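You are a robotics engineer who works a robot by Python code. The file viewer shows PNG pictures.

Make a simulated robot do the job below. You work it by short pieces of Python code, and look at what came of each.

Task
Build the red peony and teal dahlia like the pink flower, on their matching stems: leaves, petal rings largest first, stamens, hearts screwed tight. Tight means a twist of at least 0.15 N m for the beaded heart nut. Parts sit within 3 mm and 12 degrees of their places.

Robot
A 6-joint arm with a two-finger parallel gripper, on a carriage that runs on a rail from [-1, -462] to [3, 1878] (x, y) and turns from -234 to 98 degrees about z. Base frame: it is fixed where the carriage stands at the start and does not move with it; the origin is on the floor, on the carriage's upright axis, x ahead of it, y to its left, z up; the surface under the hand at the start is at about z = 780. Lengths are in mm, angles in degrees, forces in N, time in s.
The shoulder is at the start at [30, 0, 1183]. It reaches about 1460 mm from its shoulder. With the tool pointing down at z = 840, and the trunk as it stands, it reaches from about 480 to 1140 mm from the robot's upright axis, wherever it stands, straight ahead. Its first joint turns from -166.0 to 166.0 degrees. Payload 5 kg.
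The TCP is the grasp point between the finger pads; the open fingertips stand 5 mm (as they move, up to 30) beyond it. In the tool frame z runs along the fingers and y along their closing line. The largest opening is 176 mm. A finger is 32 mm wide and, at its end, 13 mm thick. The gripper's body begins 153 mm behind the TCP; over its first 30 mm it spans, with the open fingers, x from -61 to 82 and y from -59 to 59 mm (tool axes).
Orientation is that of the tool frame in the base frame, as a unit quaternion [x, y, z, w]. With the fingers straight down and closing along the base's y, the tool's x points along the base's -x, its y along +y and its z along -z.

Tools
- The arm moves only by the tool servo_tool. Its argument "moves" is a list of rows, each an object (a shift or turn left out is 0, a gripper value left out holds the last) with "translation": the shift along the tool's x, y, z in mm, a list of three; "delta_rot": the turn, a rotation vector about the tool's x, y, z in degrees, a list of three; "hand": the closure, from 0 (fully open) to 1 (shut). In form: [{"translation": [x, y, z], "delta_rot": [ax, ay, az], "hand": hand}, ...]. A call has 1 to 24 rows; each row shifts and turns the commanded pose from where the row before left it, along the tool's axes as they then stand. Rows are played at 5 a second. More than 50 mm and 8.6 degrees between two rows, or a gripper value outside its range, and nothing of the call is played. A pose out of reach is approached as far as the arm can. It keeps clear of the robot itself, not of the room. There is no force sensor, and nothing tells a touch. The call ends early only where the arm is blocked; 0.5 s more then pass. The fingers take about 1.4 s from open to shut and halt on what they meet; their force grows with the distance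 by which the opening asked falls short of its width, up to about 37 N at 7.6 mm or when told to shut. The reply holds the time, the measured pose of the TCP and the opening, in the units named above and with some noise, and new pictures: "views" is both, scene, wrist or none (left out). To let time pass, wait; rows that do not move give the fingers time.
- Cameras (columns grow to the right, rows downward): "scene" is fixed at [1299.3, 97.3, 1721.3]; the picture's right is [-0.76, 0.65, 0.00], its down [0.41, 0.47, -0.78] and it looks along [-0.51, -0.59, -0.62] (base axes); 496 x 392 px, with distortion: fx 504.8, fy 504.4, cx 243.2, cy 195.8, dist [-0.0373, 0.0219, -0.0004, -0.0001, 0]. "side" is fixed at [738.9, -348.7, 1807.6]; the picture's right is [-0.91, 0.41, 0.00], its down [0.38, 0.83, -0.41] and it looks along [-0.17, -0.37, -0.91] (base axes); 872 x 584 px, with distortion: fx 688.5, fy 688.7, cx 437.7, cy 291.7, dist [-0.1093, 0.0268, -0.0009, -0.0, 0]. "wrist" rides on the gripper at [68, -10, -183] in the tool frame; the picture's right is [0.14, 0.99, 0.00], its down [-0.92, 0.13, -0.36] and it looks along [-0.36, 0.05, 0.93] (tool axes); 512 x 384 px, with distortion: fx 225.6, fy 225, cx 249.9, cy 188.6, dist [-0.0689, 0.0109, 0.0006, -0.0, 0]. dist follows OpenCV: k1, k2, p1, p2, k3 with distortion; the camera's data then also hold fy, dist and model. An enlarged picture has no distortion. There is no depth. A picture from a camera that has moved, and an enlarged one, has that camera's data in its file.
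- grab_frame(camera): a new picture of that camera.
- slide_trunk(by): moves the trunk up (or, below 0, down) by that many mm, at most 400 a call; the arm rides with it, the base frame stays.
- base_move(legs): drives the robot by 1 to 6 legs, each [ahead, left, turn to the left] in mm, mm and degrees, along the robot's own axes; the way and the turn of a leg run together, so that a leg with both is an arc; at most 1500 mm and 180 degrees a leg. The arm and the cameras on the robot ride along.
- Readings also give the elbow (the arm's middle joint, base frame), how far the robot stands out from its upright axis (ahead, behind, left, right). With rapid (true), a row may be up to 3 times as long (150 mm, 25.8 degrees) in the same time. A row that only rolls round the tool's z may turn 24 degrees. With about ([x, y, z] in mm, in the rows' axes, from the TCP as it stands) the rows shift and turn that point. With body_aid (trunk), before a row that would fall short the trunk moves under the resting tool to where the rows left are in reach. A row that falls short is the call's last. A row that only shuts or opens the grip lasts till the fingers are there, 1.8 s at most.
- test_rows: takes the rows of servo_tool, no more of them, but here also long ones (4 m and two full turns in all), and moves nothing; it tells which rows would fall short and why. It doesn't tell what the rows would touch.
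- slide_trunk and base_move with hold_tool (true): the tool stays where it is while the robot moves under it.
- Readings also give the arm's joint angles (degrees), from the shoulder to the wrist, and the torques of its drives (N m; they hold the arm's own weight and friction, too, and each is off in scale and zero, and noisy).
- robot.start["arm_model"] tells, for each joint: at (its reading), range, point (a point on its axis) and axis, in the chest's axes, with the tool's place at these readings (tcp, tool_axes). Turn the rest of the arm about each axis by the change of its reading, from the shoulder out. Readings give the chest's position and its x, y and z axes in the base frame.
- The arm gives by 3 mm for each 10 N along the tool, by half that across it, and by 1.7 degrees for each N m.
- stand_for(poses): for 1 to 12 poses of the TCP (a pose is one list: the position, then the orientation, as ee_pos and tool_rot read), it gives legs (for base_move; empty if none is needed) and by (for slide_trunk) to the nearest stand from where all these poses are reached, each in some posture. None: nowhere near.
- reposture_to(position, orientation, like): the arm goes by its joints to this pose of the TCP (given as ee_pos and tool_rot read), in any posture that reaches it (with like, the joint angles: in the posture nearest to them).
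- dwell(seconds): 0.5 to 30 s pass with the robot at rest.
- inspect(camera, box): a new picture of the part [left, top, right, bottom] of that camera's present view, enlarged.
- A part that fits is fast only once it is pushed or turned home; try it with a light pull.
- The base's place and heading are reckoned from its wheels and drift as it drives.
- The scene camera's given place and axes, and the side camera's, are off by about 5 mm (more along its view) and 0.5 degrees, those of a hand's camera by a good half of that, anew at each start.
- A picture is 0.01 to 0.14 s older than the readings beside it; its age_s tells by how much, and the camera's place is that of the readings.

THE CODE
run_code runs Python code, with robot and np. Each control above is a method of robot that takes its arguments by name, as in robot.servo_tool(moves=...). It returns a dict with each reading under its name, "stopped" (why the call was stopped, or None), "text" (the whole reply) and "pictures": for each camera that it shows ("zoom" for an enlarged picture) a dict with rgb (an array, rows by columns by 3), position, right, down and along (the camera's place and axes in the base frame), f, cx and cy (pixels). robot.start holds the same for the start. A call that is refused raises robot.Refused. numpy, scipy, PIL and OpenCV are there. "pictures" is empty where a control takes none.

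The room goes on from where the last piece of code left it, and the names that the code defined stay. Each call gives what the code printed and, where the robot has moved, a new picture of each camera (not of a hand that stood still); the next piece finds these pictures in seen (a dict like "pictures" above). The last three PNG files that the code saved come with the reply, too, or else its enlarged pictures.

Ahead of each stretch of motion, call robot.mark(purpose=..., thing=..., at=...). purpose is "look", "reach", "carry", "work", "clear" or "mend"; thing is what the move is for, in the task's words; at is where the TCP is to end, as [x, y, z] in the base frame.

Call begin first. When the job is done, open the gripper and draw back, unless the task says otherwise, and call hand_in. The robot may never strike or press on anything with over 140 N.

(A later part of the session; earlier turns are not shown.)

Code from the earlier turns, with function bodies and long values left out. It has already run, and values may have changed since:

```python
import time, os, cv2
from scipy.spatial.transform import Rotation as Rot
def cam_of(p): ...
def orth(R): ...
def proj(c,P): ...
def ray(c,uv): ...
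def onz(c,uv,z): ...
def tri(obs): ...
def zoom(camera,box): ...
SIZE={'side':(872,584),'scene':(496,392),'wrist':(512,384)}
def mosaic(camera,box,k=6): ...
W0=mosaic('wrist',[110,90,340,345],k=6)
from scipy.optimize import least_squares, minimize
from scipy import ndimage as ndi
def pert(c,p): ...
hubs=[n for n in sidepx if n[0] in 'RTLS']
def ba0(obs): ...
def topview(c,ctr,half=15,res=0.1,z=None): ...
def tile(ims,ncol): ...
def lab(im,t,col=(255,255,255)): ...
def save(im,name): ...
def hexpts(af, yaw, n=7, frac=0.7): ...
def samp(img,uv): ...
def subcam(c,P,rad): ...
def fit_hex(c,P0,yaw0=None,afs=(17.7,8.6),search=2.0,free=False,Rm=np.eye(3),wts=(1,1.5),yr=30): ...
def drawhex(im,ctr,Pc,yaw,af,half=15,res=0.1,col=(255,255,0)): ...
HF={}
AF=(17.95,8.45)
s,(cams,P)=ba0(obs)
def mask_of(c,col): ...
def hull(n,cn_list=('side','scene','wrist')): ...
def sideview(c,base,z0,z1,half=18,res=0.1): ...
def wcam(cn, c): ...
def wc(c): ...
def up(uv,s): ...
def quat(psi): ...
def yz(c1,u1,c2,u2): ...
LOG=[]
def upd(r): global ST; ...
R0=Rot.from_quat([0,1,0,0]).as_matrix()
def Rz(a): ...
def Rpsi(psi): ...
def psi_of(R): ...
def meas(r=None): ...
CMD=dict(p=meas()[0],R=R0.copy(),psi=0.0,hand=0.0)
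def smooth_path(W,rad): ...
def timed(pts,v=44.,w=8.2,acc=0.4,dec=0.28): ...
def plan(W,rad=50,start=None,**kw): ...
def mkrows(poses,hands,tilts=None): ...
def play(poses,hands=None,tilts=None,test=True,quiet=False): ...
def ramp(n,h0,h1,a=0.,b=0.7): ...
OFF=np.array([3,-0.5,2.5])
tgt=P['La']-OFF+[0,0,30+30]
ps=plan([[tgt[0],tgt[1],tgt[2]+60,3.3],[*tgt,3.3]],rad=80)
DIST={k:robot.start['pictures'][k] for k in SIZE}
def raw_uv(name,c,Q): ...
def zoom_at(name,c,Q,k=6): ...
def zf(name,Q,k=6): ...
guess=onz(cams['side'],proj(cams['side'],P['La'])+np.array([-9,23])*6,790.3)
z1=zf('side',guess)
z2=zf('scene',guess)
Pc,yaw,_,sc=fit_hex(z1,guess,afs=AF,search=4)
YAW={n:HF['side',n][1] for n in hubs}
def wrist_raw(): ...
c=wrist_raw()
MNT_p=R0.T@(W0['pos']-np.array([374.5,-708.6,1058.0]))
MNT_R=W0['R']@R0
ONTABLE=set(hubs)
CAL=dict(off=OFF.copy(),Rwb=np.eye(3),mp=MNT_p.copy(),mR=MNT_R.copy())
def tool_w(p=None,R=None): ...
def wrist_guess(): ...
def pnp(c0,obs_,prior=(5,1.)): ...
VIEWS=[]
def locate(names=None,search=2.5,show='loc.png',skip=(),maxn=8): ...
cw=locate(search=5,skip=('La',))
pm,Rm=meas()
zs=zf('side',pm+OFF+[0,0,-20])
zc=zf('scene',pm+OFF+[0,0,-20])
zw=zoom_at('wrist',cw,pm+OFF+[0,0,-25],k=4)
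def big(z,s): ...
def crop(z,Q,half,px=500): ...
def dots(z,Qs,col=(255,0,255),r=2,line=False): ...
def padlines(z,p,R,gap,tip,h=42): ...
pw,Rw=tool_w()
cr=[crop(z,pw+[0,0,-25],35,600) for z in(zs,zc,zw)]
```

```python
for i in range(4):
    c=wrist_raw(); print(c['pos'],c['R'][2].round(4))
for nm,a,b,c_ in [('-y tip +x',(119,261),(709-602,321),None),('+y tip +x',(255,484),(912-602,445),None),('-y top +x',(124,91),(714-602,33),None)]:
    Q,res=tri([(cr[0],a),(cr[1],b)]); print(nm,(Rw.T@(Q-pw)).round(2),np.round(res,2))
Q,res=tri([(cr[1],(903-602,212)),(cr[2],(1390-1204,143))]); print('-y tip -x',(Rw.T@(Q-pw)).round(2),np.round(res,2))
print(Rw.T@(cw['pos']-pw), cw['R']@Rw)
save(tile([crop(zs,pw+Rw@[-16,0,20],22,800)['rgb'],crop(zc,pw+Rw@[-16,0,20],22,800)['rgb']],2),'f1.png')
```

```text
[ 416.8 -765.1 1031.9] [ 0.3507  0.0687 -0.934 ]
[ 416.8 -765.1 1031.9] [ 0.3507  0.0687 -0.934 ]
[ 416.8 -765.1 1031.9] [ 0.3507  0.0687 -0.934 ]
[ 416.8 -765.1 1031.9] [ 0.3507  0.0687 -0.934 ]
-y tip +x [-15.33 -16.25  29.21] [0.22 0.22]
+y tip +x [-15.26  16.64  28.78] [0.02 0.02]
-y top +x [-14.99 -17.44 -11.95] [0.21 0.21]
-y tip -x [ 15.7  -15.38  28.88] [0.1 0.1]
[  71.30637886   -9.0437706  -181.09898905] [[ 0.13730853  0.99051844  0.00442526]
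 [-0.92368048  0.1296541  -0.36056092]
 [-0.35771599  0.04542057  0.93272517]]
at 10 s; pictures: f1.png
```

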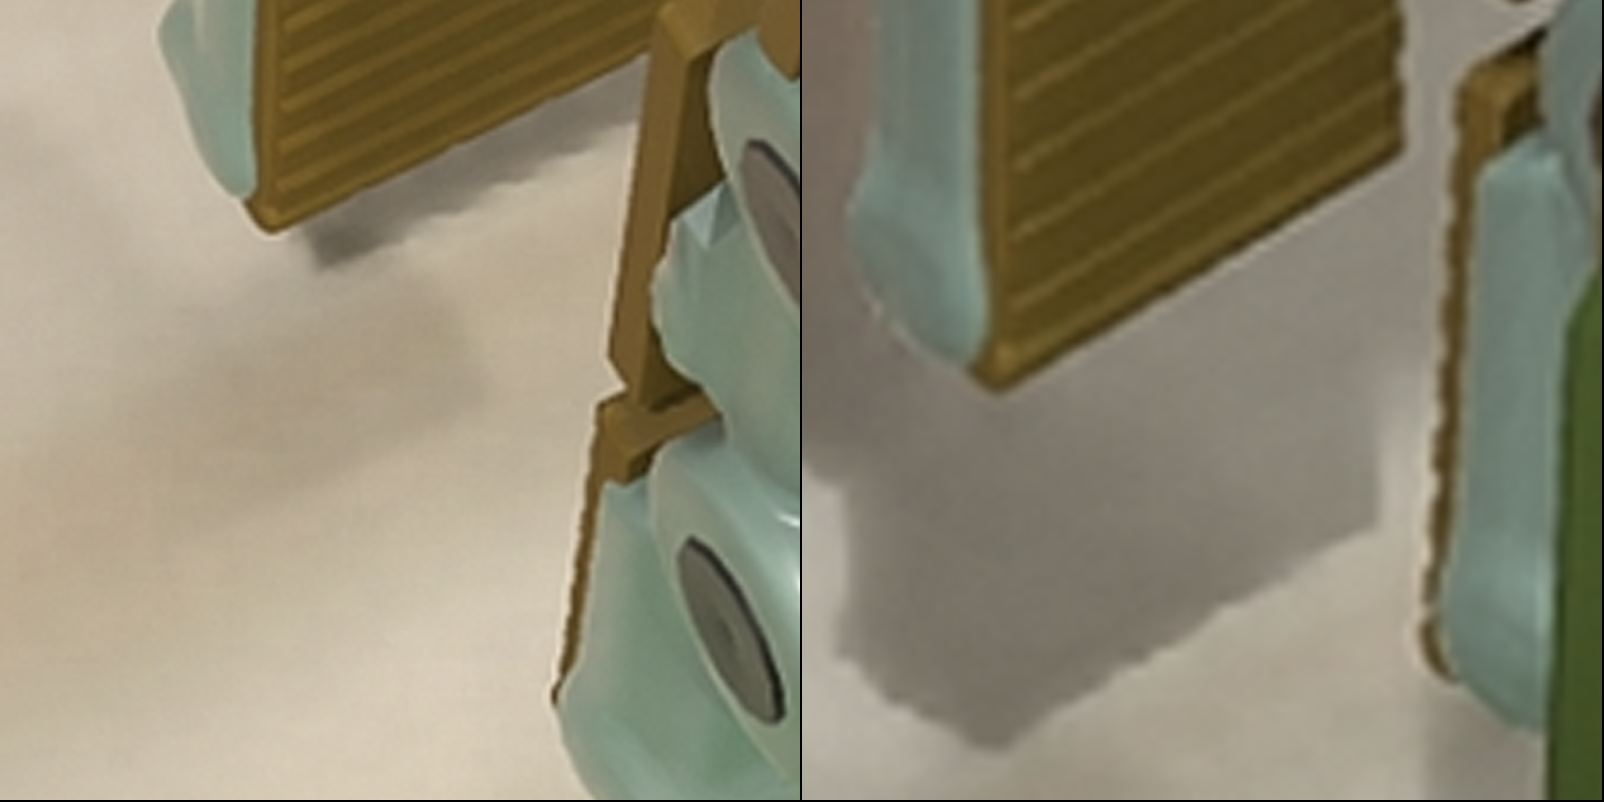

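```python
def hand_for(g): return float(np.clip((176.0-g)/175.7,0,1))
D=np.array([3.8,0.5,2.6])   # world = commanded + D (to be refined)
psi=3.7
tw=P['La']+Rz(psi)@[-5,-0.5,0]+[0,0,-3.6+28.7]
tgt=tw-D
ps=plan([[tgt[0],tgt[1],tgt[2]+22,psi],[*tgt,psi]],rad=18,v=20)
print(ps.round(1))
robot.mark(purpose='reach',thing='leaves for the teal dahlia',at=[float(x) for x in tgt])
r=play(ps,ramp(len(ps),0.82,hand_for(27),0,0.3),test=False)
cw=locate(skip=('La','R4','R2','T2'),search=5)
pw,Rw=tool_w()
zs=zf('side',P['La']); zc=zf('scene',P['La']); zw=zoom_at('wrist',cw,P['La'],k=5)
print(fit_hex(zw,P['La'],yaw0=YAW['La'],afs=AF,search=2))
cr=[crop(z,P['La'],30,600) for z in(zs,zc,zw)]
save(tile([padlines(dict(z,rgb=z['rgb'].copy()),pw,Rw,r['finger_gap'],29)['rgb'] for z in cr],3),'f1.png')
```

```text
[[ 486.8 -747.6  845.7    3.4]
 [ 494.8 -738.5  841.4    3.5]
 [ 503.8 -728.4  833.2    3.6]
 [ 506.9 -724.8  822.7    3.7]
 [ 507.3 -724.4  815.5    3.7]
 [ 507.3 -724.4  812.8    3.7]]
t=11.5 rows=6 cmd=[ 507.3 -724.4  812.8] psi=3.7 err=[0.4 0.6 3.5] rot=[-0.    0.11  0.08] gap=26.6 q=[37.4, 45.2, 0.0, 126.9, 0.0, 8.0, -41.1] tq=[-3.86, -59.0, -4.02, -3.55, -0.3, -0.84, 0.78] chestz=1183.6
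PnP [-3.28 -0.02 -1.69 -0.1   0.1  -0.05] sd [0.34 0.43 0.12 0.09 0.09 0.02] {'R3': 0.02, 'T1': 0.0, 'T4': 0.02, 'T6': 0.01}
(array([ 516.61267099, -720.28171423,  790.3       ]), np.float64(-28.650846254259942), array([], dtype=float64), np.float64(0.5964659452438354))
at 12 s; pictures: scene, wrist, side, loc.png, f1.png
```

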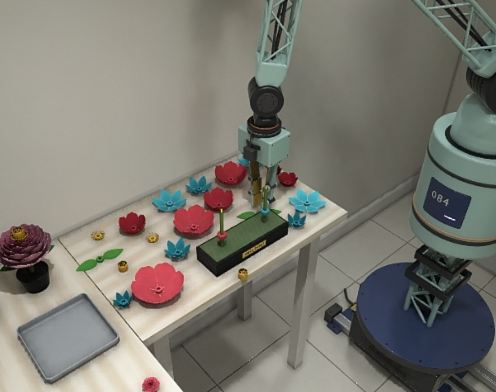

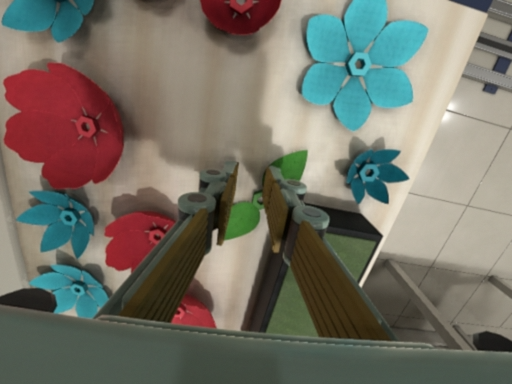

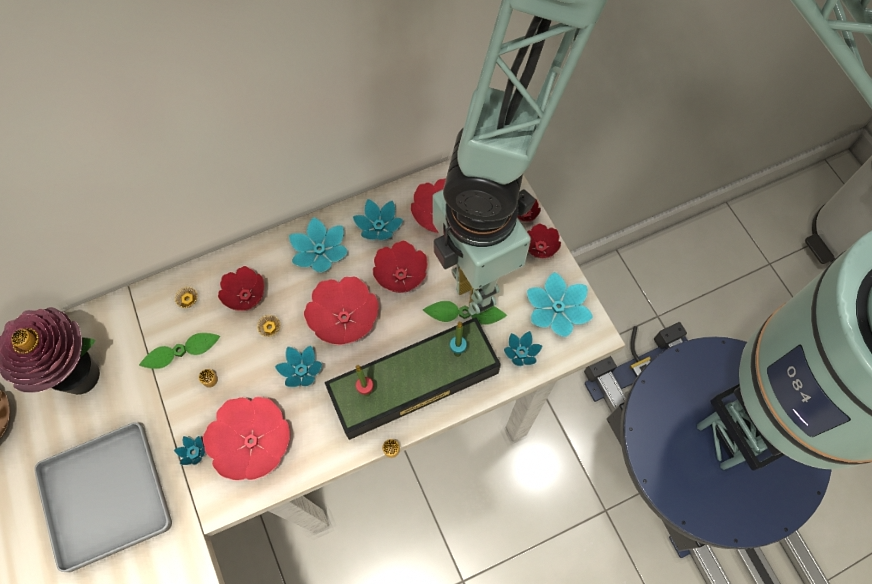

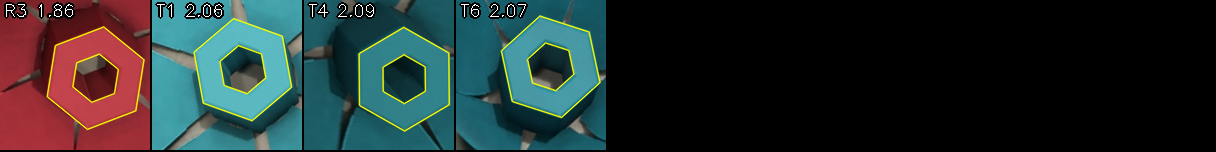

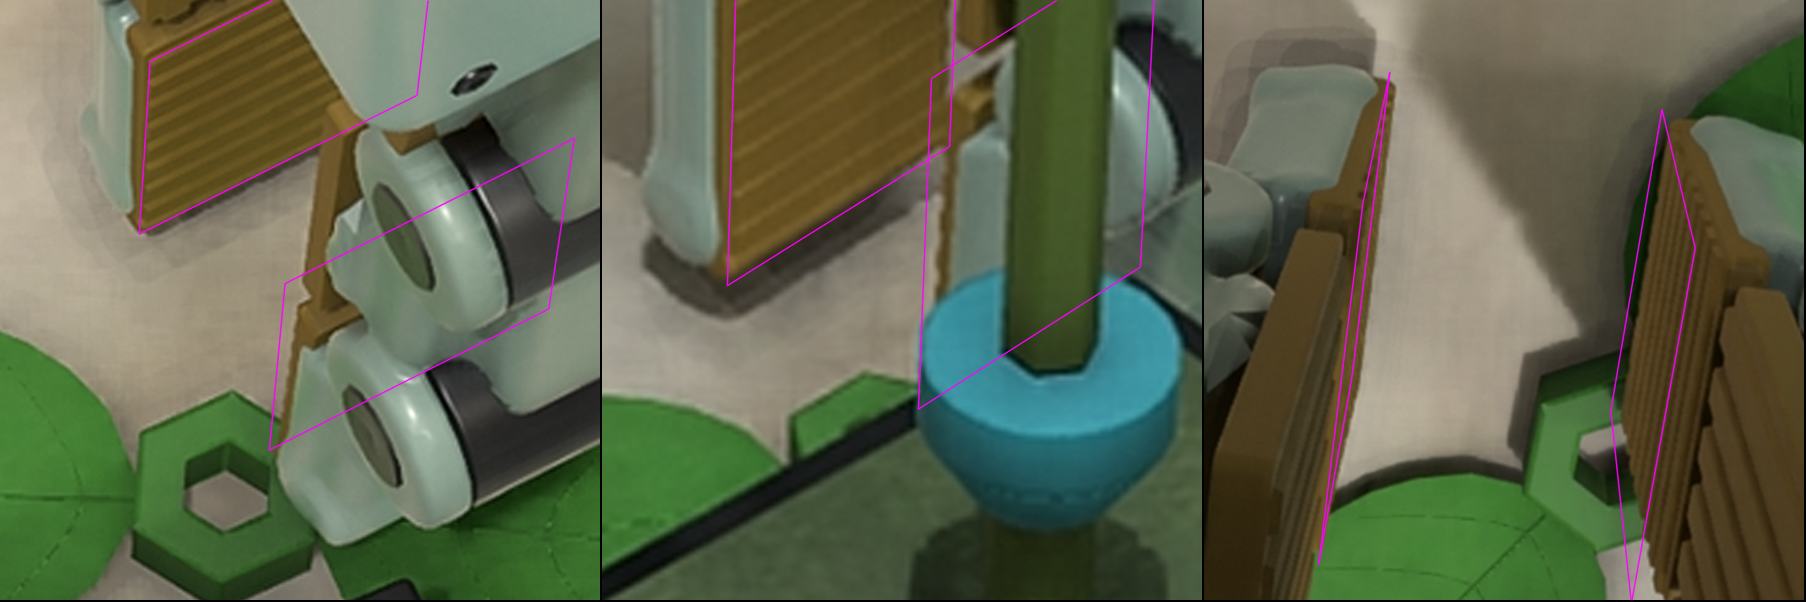

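```python
guess=onz(cr[0],(226,485),790.3)
z1=zf('side',guess); z2=zf('scene',guess)
Pc,yaw,_,sc=fit_hex(z1,guess,afs=AF,search=2); print(Pc,yaw,sc, Pc-P['La'])
P['La']=Pc;YAW['La']=yaw
z3=zoom_at('wrist',cw,guess,k=3)
save(tile([z1['rgb'],z2['rgb'],z3['rgb']],2),'f1.png')
print(pw)
```

```text
[ 531.34151476 -708.06239465  790.3       ] -29.159170680045104 1.7063190937042236 [15.29402566 15.00933114 -0.        ]
[ 510.7 -724.3  818.8]
at 12 s; pictures: f1.png
```

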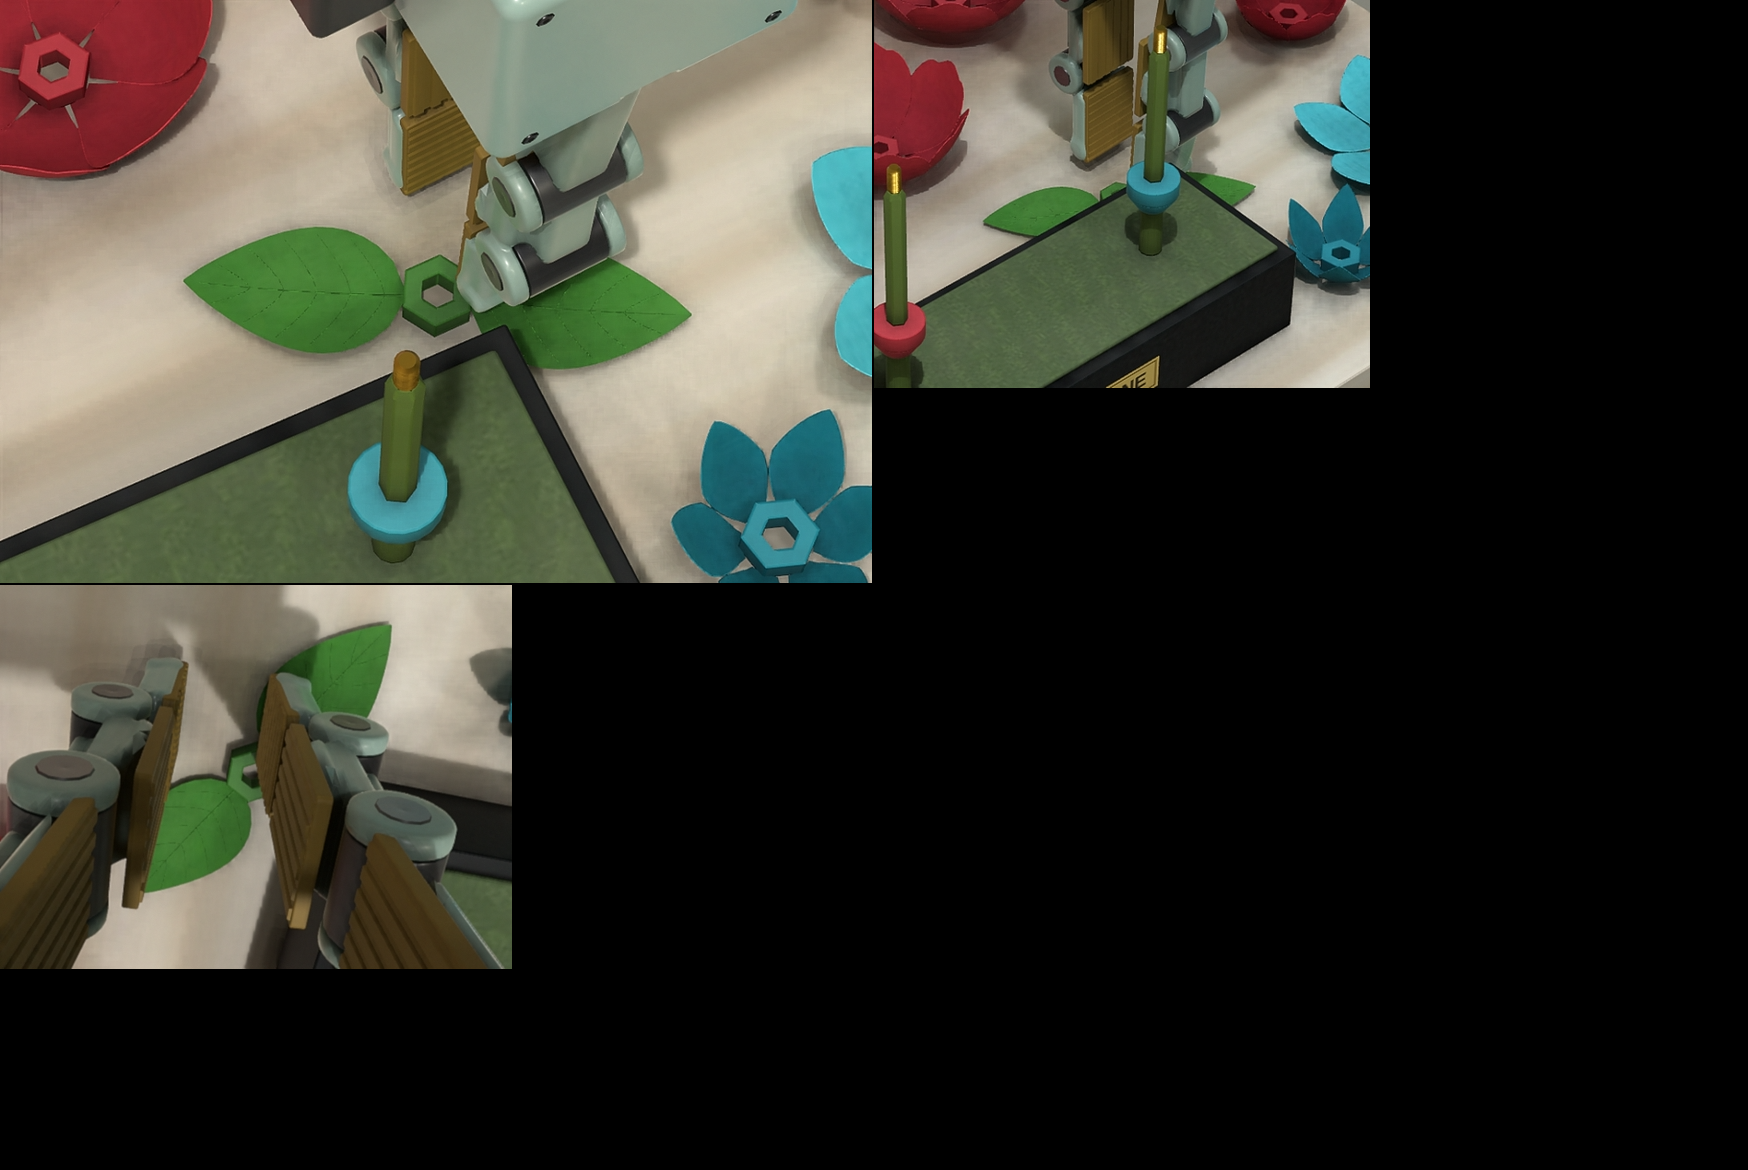

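```python
psi=YAW['La']+90
D=np.array([3.5,0.3,2.6])
tw=P['La']+Rpsi(psi)@[3,0,0]+[0,0,-3.4+28.7]
tgt=tw-D
p0=CMD['p']
ps=plan([[p0[0],p0[1],p0[2]+24,CMD['psi']],[tgt[0],tgt[1],tgt[2]+24,psi-5],[tgt[0],tgt[1],tgt[2]+14,psi]],rad=10,v=25)
print(ps.round(1))
robot.mark(purpose='mend',thing='leaves for the teal dahlia',at=[float(x) for x in tgt])
r=play(ps,test=False)
cw=locate(skip=('La',),search=5)
pw,Rw=tool_w()
zs=zf('side',P['La']); zc=zf('scene',P['La']); zw=zoom_at('wrist',cw,P['La'],k=5)
print(fit_hex(zw,P['La'],yaw0=YAW['La'],afs=AF,search=2),fit_hex(zs,P['La'],yaw0=YAW['La'],afs=AF,search=2))
cr=[crop(z,P['La']+[0,0,5],35,600) for z in(zs,zc,zw)]
save(tile([padlines(dict(z,rgb=z['rgb'].copy()),pw,Rw,r['finger_gap'],29)['rgb'] for z in cr],3),'f1.png')
```

```text
[[ 507.3 -724.4  821.9    3.7]
 [ 508.1 -723.8  836.8    6. ]
 [ 510.9 -721.9  836.8   13.4]
 [ 513.6 -720.   836.9   20.9]
 [ 516.3 -718.   836.9   28.4]
 [ 519.1 -716.1  836.9   35.9]
 [ 521.8 -714.2  837.    43.3]
 [ 524.5 -712.3  837.    50.8]
 [ 526.3 -711.1  835.6   56.2]
 [ 526.4 -711.   829.5   59.6]
 [ 526.4 -711.   827.    60.8]]
t=14.2 rows=11 cmd=[ 526.4 -711.   827. ] psi=60.8 err=[-0.7 -1.7 -0.3] rot=[0.1  0.06 0.24] gap=27.3 q=[35.3, 44.3, 0.0, 126.0, 0.0, 9.8, -96.2] tq=[-2.31, -63.04, -4.71, -3.89, 1.07, -0.6, -0.13] chestz=1183.5
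PnP [-0.03 -0.72 -0.99 -0.14 -0.02 -0.15] sd [0.2  0.4  0.1  0.1  0.03 0.02] {'R2': 0.02, 'R4': 0.04, 'R6': 0.0, 'T1': 0.01, 'T5': 0.01}
(array([ 531.43230089, -707.93048617,  790.3       ]), np.float64(-28.369229958287228), array([], dtype=float64), np.float64(1.7505346536636353)) (array([ 531.36584295, -707.90134146,  790.3       ]), np.float64(-28.532589227095908), array([], dtype=float64), np.float64(1.7398934364318848))
at 14 s; pictures: scene, wrist, side, loc.png, f1.png
```

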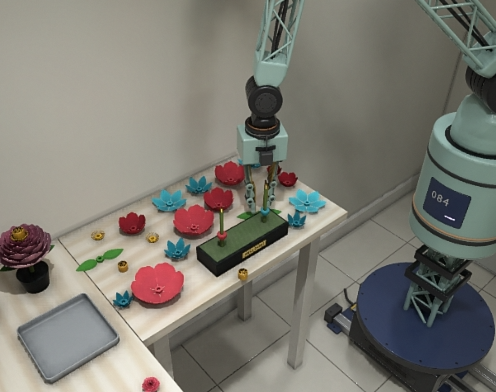

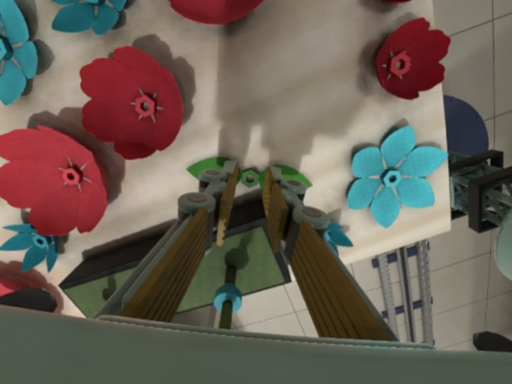

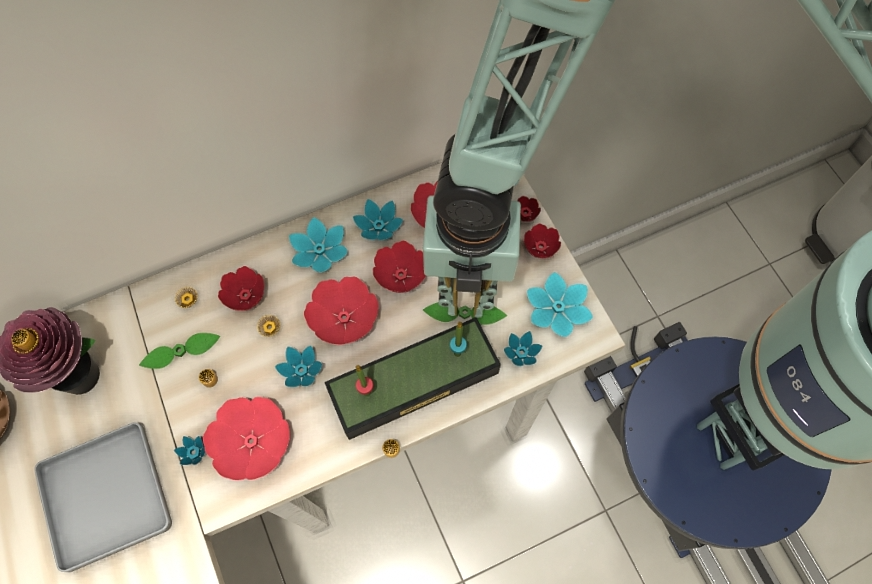

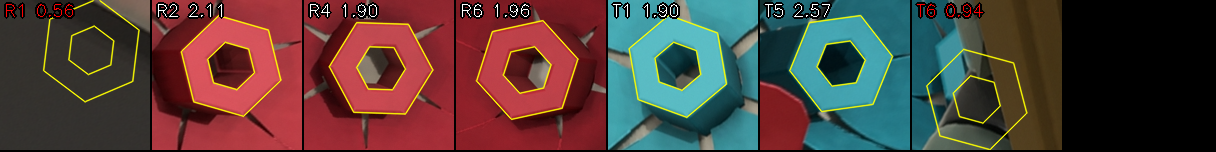

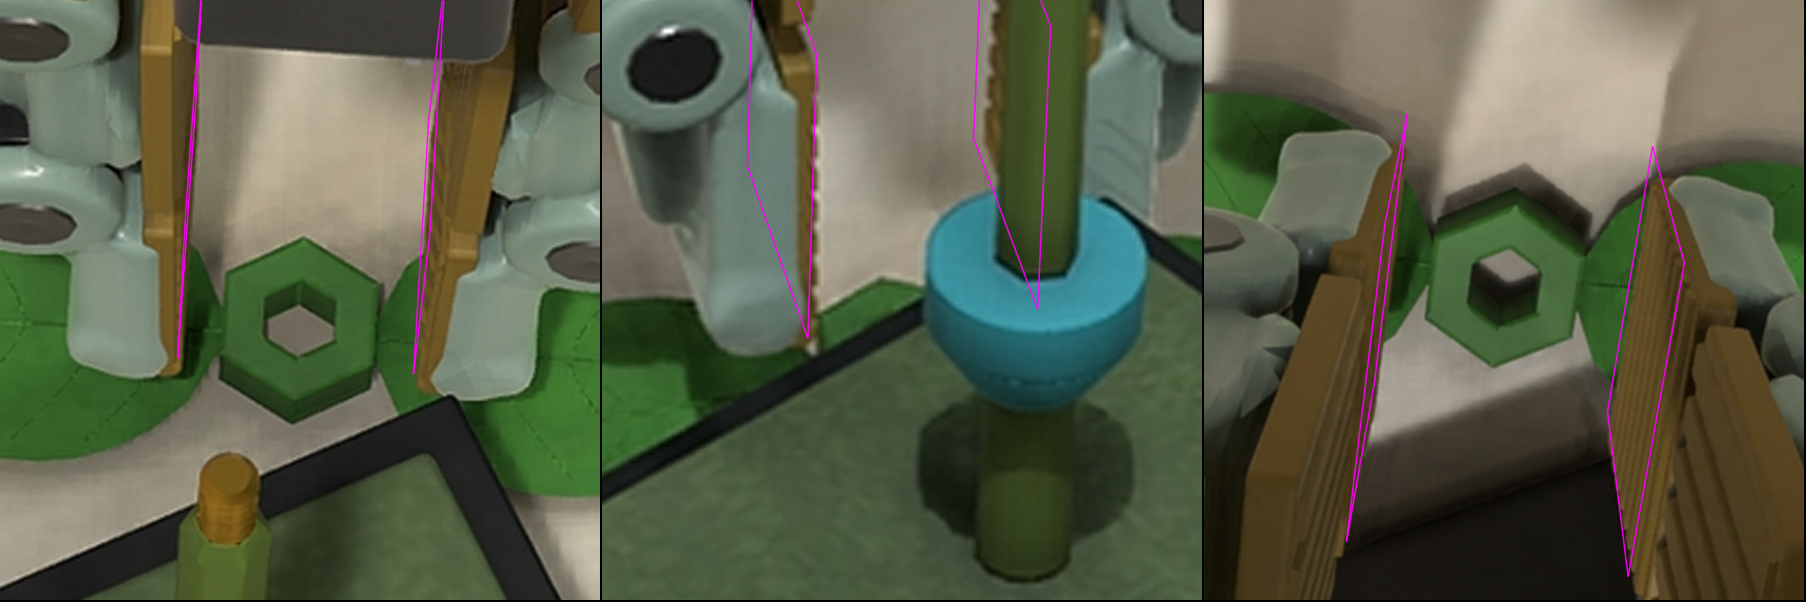

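```python
FM_p=np.array([71.1,-9.3,-181.1]); FM_R=orth(np.array([[0.13730853,0.99051844,0.00442526],[-0.92368048,0.1296541,-0.36056092],[-0.35771599,0.04542057,0.93272517]]))
def tool_from_cam(c):
    R=c['R'].T@FM_R; return c['pos']-R@FM_p,R
def rv(R): return np.degrees(Rot.from_matrix(R).as_rotvec())
for v in VIEWS:
    p,R=tool_from_cam(v['cam']); print('F-cmd',(p-v['cmd']['p']).round(2),rv(R@v['cmd']['R'].T).round(2),' F-meas',(p-v['meas'][0]).round(2),rv(R@v['meas'][1].T).round(2))
c=wrist_raw(); VIEWS[-1]['raw']=(c['pos'],c['R']); print(cw['pos']-c['pos'], rv(cw['R'].T@c['R']))
pw,Rw=tool_from_cam(cw); print('hub in tool',Rw.T@(P['La']-pw))
save(tile([padlines(dict(z,rgb=z['rgb'].copy()),pw,Rw,r['finger_gap'],29)['rgb'] for z in cr],3),'f1.png')
```

```text
F-cmd [3.78 0.44 2.61] [-0.01  0.34  0.02]  F-meas [ 2.78 -0.26  2.5 ] [-0.  0. -0.]
F-cmd [4.02 0.67 6.14] [0.08 0.17 0.14]  F-meas [3.61 0.08 2.64] [0.08 0.06 0.05]
F-cmd [3.96 0.61 3.06] [0.09 0.17 0.19]  F-meas [4.64 2.32 3.36] [-0.01  0.11 -0.05]
[ 1.89384266 -2.18126292  1.02513104] [-0.15506379 -0.13574033 -0.05748424]
hub in tool [-2.50992314  0.10975946 39.75587518]
at 14 s; pictures: f1.png
```

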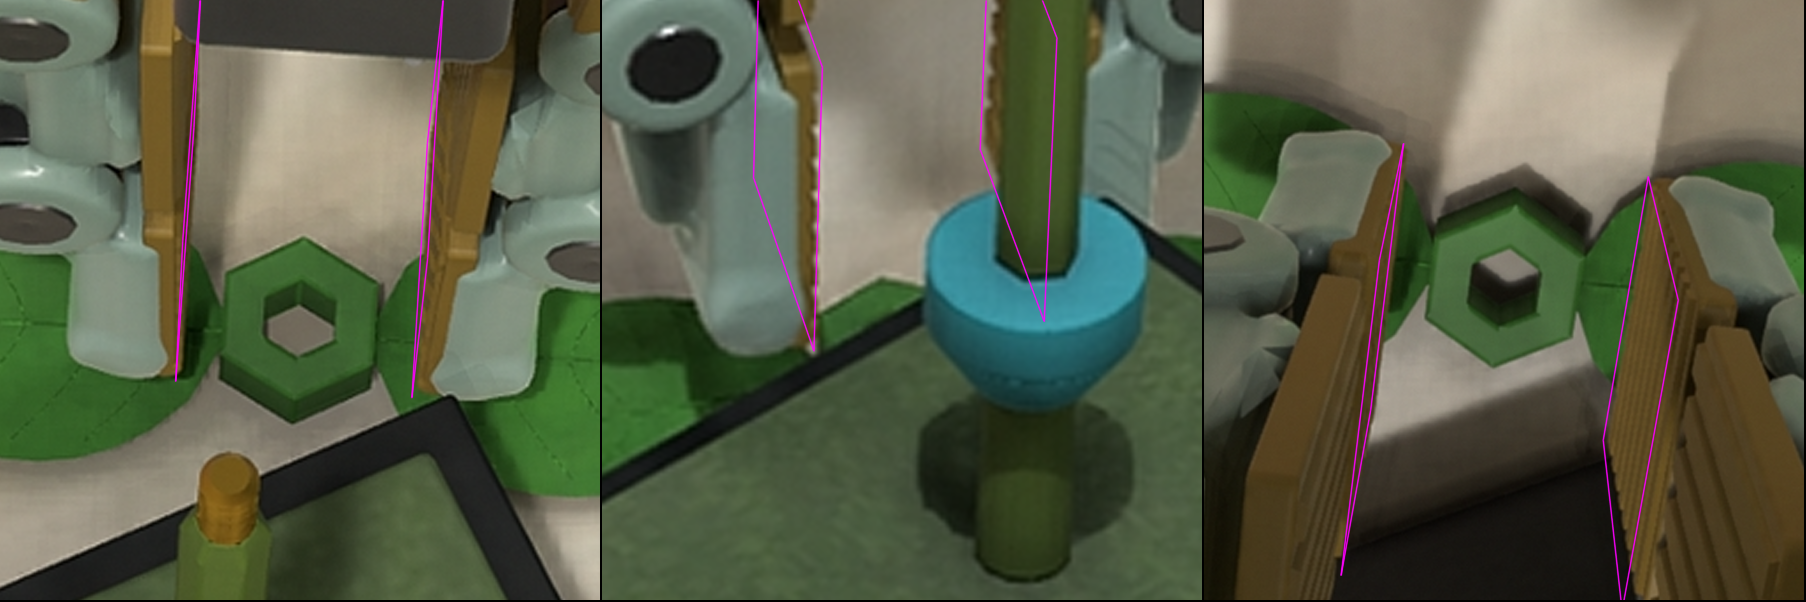

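```python
D=np.array([3.9,0.6,2.9]); DR=Rot.from_rotvec(np.radians([0.06,0.2,0.13])).as_matrix()
def tool_w(): return CMD['p']+D,DR@CMD['R']
def wrist_guess():
    p,R=tool_w(); return dict(pos=p+R@FM_p,R=FM_R@R.T)
def grip(g,extra=0):
    st=np.r_[CMD['p'],CMD['psi']]
    return play([st]*(1+extra),[hand_for(g)]*(1+extra),test=False)
tgt=CMD['p']+[0,0,-14.5]; psi=61.3
ps=plan([[*tgt,psi]],v=12)
ps=np.vstack([ps,ps[-1:]]); hs=[None]*(len(ps)-1)+[hand_for(13.5)]
robot.mark(purpose='reach',thing='leaves for the teal dahlia',at=[float(x) for x in tgt])
r=play(ps,hs,test=False)
cw=locate(skip=('La','R1','T6'),search=2)
pw,Rw=tool_from_cam(cw); print('F-cmd',pw-CMD['p'])
zs=zf('side',P['La']); zc=zf('scene',P['La']); zw=zoom_at('wrist',cw,P['La'],k=5)
print(fit_hex(zw,P['La'],yaw0=YAW['La'],afs=AF,search=2),fit_hex(zs,P['La'],yaw0=YAW['La'],afs=AF,search=2))
cr=[crop(z,P['La']+[0,0,5],35,600) for z in(zs,zc,zw)]
save(tile([z['rgb'] for z in cr],3),'f1.png')
```

```text
t=15.8 rows=5 cmd=[ 526.4 -711.   812.5] psi=61.3 err=[-0.2 -1.1 -0.1] rot=[0.14 0.22 0.04] gap=18.1 q=[35.3, 45.7, 0.0, 125.8, -0.2, 8.6, -96.4] tq=[-3.81, -64.91, -4.16, -4.25, 0.02, -0.57, 0.53] chestz=1183.5
PnP [ 0.61 -0.51  0.07  0.03  0.06  0.02] sd [0.19 0.36 0.09 0.09 0.03 0.02] {'R2': 0.01, 'R4': 0.03, 'R6': 0.02, 'T1': 0.03, 'T5': 0.02}
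F-cmd [4.29288799 0.19670178 2.97805019]
(array([ 531.57466229, -707.87694291,  790.3       ]), np.float64(-29.33224134113548), array([], dtype=float64), np.float64(1.7237772941589355)) (array([ 531.34939865, -707.94774674,  790.3       ]), np.float64(-28.500041962796566), array([], dtype=float64), np.float64(1.6500524282455444))
at 16 s; pictures: scene, wrist, side, loc.png, f1.png
```

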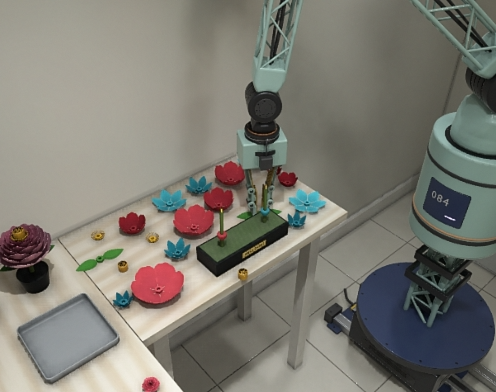

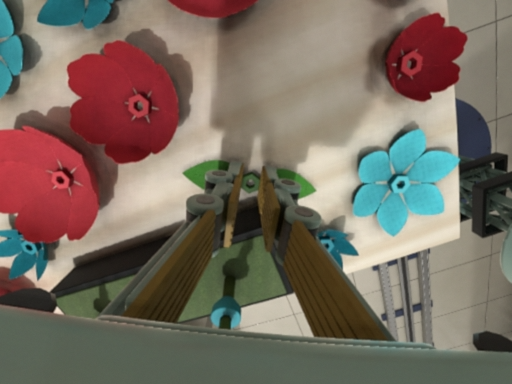

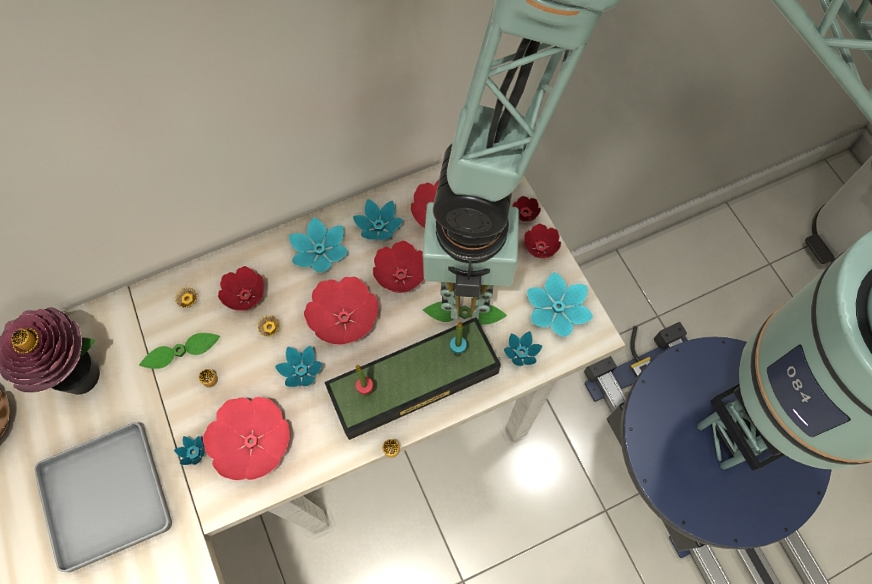

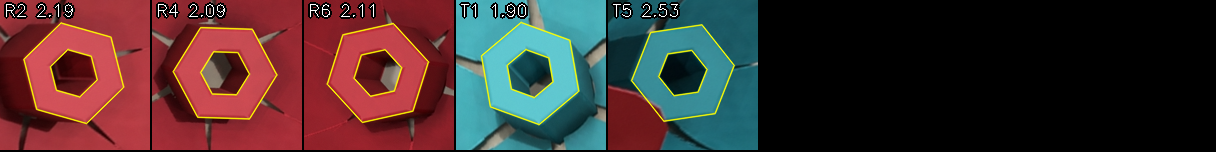

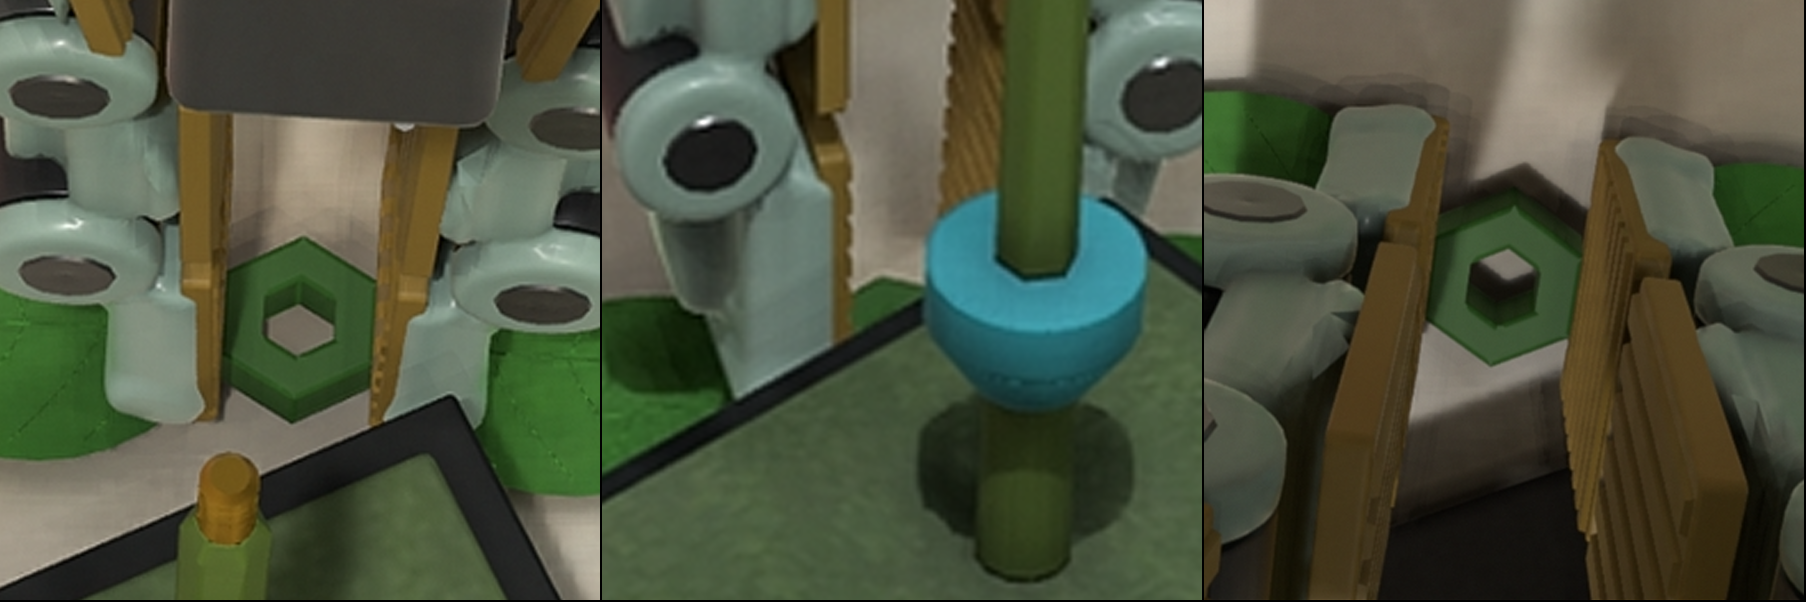

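```python
def axis_offset(c,base,z0,z1,hw):
    d=c['pos']-base; d[2]=0; d/=np.linalg.norm(d); u=np.array([-d[1],d[0],0])
    a=np.arange(-8,8.001,0.02); zz=np.arange(z0,z1,0.5)
    Q=np.array([base[0],base[1],0])+a[None,:,None]*u+zz[:,None,None]*np.array([0,0,1.])
    v=samp(np.log(c['rgb'].astype(np.float32)+12),proj(c,Q)); g=np.linalg.norm(ndi.gaussian_filter1d(v,8,axis=1,order=1),axis=-1); g=np.sqrt(g).mean(0)
    L=(a>-hw-1.2)&(a<-hw+1.2);Rr=(a>hw-1.2)&(a<hw+1.2)
    l=a[L][g[L].argmax()];r_=a[Rr][g[Rr].argmax()]
    return u,(l+r_)/2,r_-l
for n in('stR','stT'):
    for (z0,z1,hw) in((882,905,4.3),(910,935,4.3),(945,952,3)):
        A=[];b=[];w=[]
        for cn in(('side','scene','wrist') if n=='stT' or z0<930 else ('side','scene')):
            u,o,wd=axis_offset(cams[cn],P[n].copy(),z0,z1,hw); A.append(u[:2]);b.append(o);w.append(round(wd,2))
        x=np.linalg.lstsq(np.array(A),np.array(b),rcond=None)[0]; print(n,z0,(P[n][:2]+x).round(2),np.round(b,2),w)
HELD=dict(n='La',p=Rw.T@(np.array([531.45,-707.9,790.3])-pw),dyaw=-28.6-psi_of(Rw)); print(HELD)
```

```text
stR 882 [ 724.3 -637.4] [-0.15 -0.25 -0.22] [np.float64(8.22), np.float64(8.9), np.float64(8.56)]
stR 910 [ 724.33 -637.38] [-0.16 -0.28 -0.25] [np.float64(8.28), np.float64(9.0), np.float64(8.66)]
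stR 945 [ 724.18 -638.26] [-0.18 -0.53] [np.float64(6.0), np.float64(5.58)]
stT 882 [ 578.41 -637.88] [-0.08 -0.3   0.56] [np.float64(9.16), np.float64(8.72), np.float64(7.76)]
stT 910 [ 578.53 -637.83] [-0.17 -0.32  0.55] [np.float64(9.06), np.float64(8.68), np.float64(7.74)]
stT 945 [ 578.81 -637.25] [-0.02 -0.29  0.02] [np.float64(5.96), np.float64(5.46), np.float64(5.76)]
{'n': 'La', 'p': array([-2.92673919,  0.57563471, 25.17870891]), 'dyaw': np.float64(-90.04532439465916)}
at 16 s; pictures: none, as the robot has not moved
```

```python
STEM={'R':np.array([724.25,-637.5,954.3]),'T':np.array([578.65,-637.5,954.3])}
def cmd_for_hub(hub_w,psi):
    return np.r_[hub_w-DR@Rpsi(psi)@HELD['p']-D,psi]
psi=90.0-0.1
tgt=cmd_for_hub(STEM['T']+[0,0,14],psi)
p0=np.r_[CMD['p'],CMD['psi']]
ps=plan([[p0[0],p0[1],tgt[2]+22,p0[3]+15],tgt+[0,0,22,0],tgt],rad=[60,25])
print(ps.round(1))
robot.mark(purpose='carry',thing='leaves for the teal dahlia',at=[float(x) for x in cmd_for_hub(np.r_[STEM['T'][:2],880.5],psi)[:3]])
ONTABLE.discard('La')
r=play(ps,test=False)
cw=locate(search=3)
pw,Rw=tool_from_cam(cw); print('F-cmd',pw-CMD['p'],rv(Rw@CMD['R'].T))
hw=pw+Rw@HELD['p']; print('hub predicted',hw)
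zs=zf('side',hw); zc=zf('scene',hw); zw=zoom_at('wrist',cw,hw,k=6)
fits=[fit_hex(z,hw,yaw0=0,afs=AF,search=2) for z in(zs,zc,zw)]
for f_ in fits: print(f_)
cr=[crop(z,hw+[0,0,-10],30,600) for z in(zs,zc,zw)]
save(tile([z['rgb'] for z in cr],3),'f1.png')
```

```text
[[ 526.4 -711.   829.6   62.6]
 [ 526.4 -711.   863.9   65.2]
 [ 526.4 -711.   906.7   68.4]
 [ 526.4 -711.   949.5   71.6]
 [ 530.4 -705.2  991.4   75.8]
 [ 550.2 -677.  1012.5   82.9]
 [ 568.  -651.6 1011.    87.8]
 [ 575.1 -641.4  997.7   89.8]
 [ 575.4 -641.1  990.6   89.9]]
t=18.1 rows=9 cmd=[ 575.4 -641.1  990.6] psi=89.9 err=[-0.6 -1.3  0.4] rot=[ 0.08 -0.08  0.18] gap=18.1 q=[27.4, 29.9, 0.0, 123.3, 0.1, 26.9, -117.4] tq=[-3.64, -55.38, -3.83, -10.57, 0.31, -0.46, 0.36] chestz=1183.5
PnP [-0.49 -0.13  0.24 -0.04 -0.1   0.08] sd [0.29 0.51 0.07 0.07 0.03 0.01] {'R1': 0.09, 'R2': 0.07, 'R4': 0.06, 'R6': 0.02, 'R7': 0.06, 'T1': 0.01, 'T5': 0.09, 'T6': 0.12}
F-cmd [3.62967058 0.33402744 3.07547818] [0.02241206 0.09794627 0.21442333]
hub predicted [ 578.42021116 -637.78332279  968.47241083]
(array([ 578.53229995, -637.82954532,  968.47241083]), np.float64(-1.9118210802635325), array([], dtype=float64), np.float64(1.4101009368896484))
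(array([ 578.92279435, -637.39904281,  968.47241083]), np.float64(5.567408641015348), array([], dtype=float64), np.float64(0.9565632343292236))
(array([ 578.51974158, -637.75963811,  968.47241083]), np.float64(0.08784335569068204), array([], dtype=float64), np.float64(2.165445327758789))
at 18 s; pictures: scene, wrist, side, loc.png, f1.png
```

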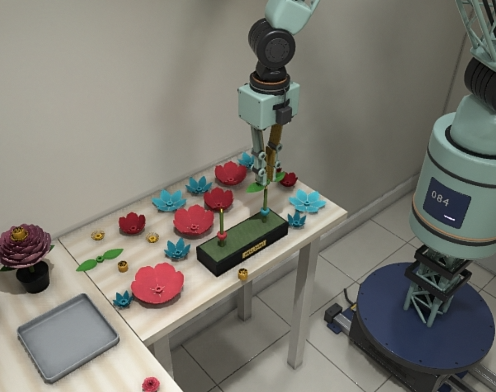

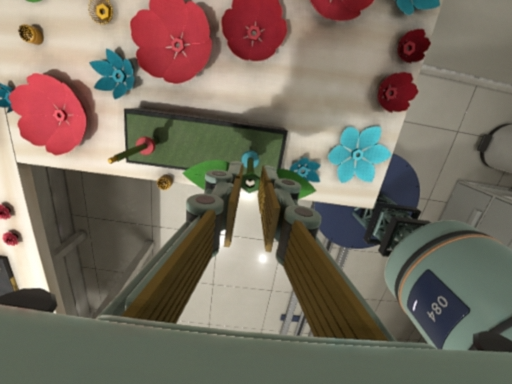

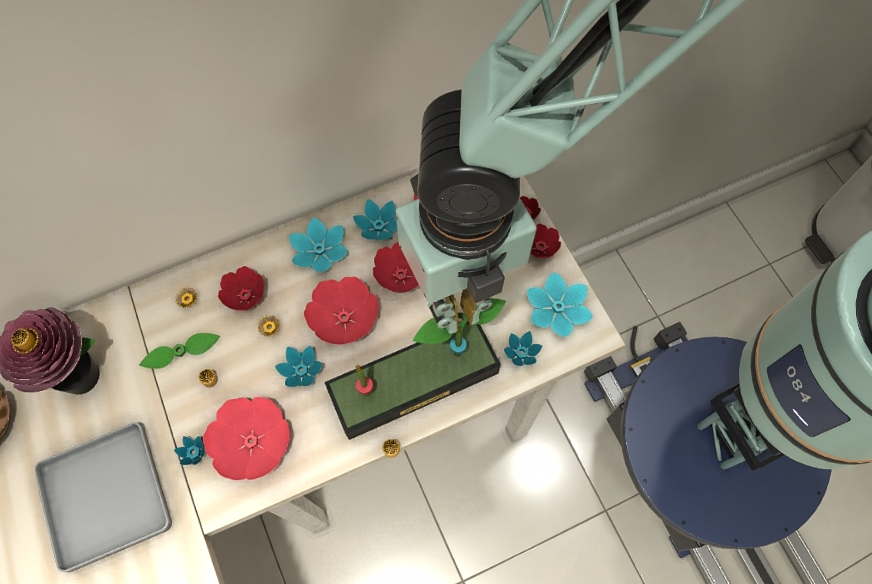

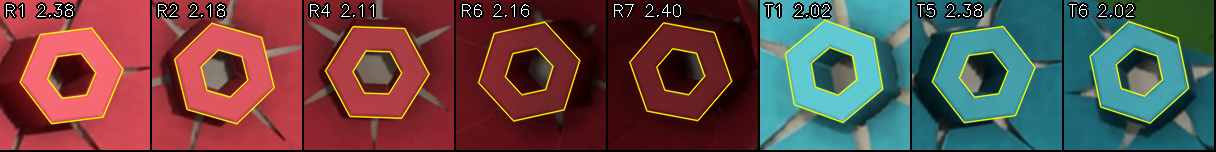

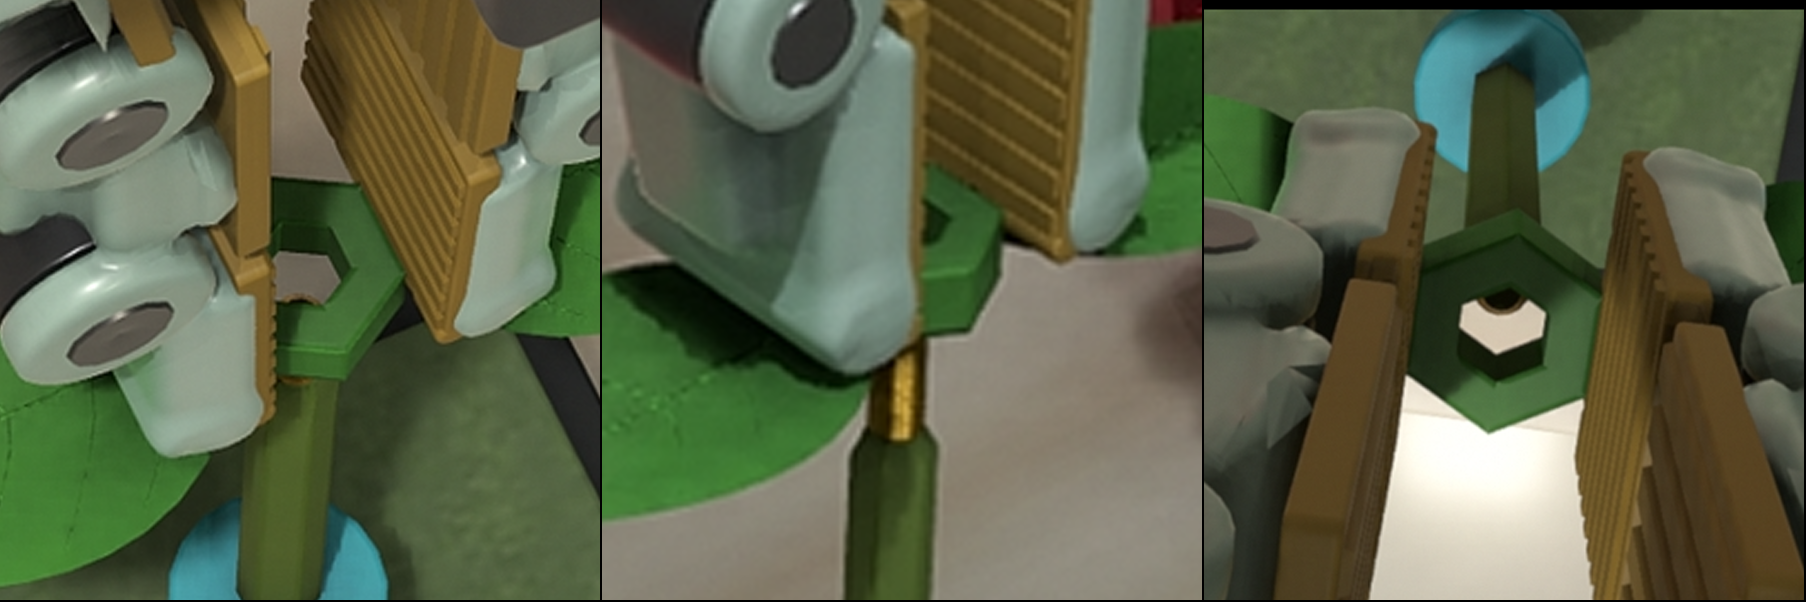

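```python
def circ(c,r_,n=36): a=np.linspace(0,2*np.pi,n,endpoint=False); return np.asarray(c)+np.stack([r_*np.cos(a),r_*np.sin(a),0*a],-1)
zz=crop(zw,STEM['T']+[0,0,-20],22,700); dots(zz,circ(STEM['T'],2),line=True); dots(zz,circ(STEM['T']-[0,0,1],3),line=True); dots(zz,circ(np.r_[STEM['T'][:2],872],12),line=True)
save(zz['rgb'],'f0.png')
def descend(dxy,dz,v=8,dpsi=0,first=None):
    p0=np.r_[CMD['p'],CMD['psi']]; t=p0+[dxy[0],dxy[1],-dz,dpsi]
    W=[t] if first is None else [p0+[dxy[0],dxy[1],-first,dpsi],t]
    return plan(W,rad=2,v=v,acc=0.5,dec=0.5)
ps=descend([0.1,0.25],26,v=5,first=4)
r=play(ps,test=False)
def check_held(show='f1.png',half=30,loc=True,skip=(),yaw0=0,search=2):
    cw=locate(search=2,skip=skip,show=None) if loc else wrist_guess()
    pw,Rw=tool_from_cam(cw); print('F-cmd',(pw-CMD['p']).round(2),rv(Rw@CMD['R'].T).round(2))
    hw=pw+Rw@HELD['p']; print('hub predicted',hw.round(2))
    zs=zf('side',hw); zc=zf('scene',hw); zw=zoom_at('wrist',cw,hw,k=6)
    out={}
    for z in(zs,zc,zw):
        Pc,yaw,af,sc=fit_hex(z,hw,yaw0=yaw0,afs=AF,search=search); out[z['name']]=(Pc,yaw,sc,z); print(' ',z['name'],Pc.round(2),round(yaw,1),round(sc,2))
    if show:
        cr=[crop(z,hw+[0,0,-3],half,600) for z in(zs,zc,zw)]
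        save(tile([z['rgb'] for z in cr],3),show)
    return cw,pw,Rw,out
cw,pw,Rw,out=check_held()
```

```text
t=19.7 rows=7 cmd=[ 575.5 -640.8  964.6] psi=89.9 err=[ 1.5 -0.1  1.8] rot=[0.08 0.08 0.18] gap=18.1 q=[27.3, 32.1, 0.0, 124.0, 0.0, 24.1, -117.3] tq=[-3.33, -57.11, -4.19, -9.36, 0.13, -0.59, 0.42] chestz=1183.5
PnP [ 0.18 -0.53 -0.07  0.04  0.02  0.03] sd [0.25 0.45 0.07 0.07 0.03 0.01] {'R1': 0.07, 'R2': 0.05, 'R4': 0.02, 'R6': 0.01, 'R7': 0.06, 'T1': 0.02, 'T5': 0.08, 'T6': 0.09}
F-cmd [3.99 0.21 2.89] [0.1  0.22 0.16]
hub predicted [ 578.83 -637.62  942.29]
  side [ 578.48 -637.45  942.29] 1.6 1.34
  scene [ 579.04 -636.93  942.29] 6.0 0.94
  wrist [ 578.91 -637.57  942.29] -1.4 1.98
at 20 s; pictures: scene, wrist, side, f0.png, f1.png
```

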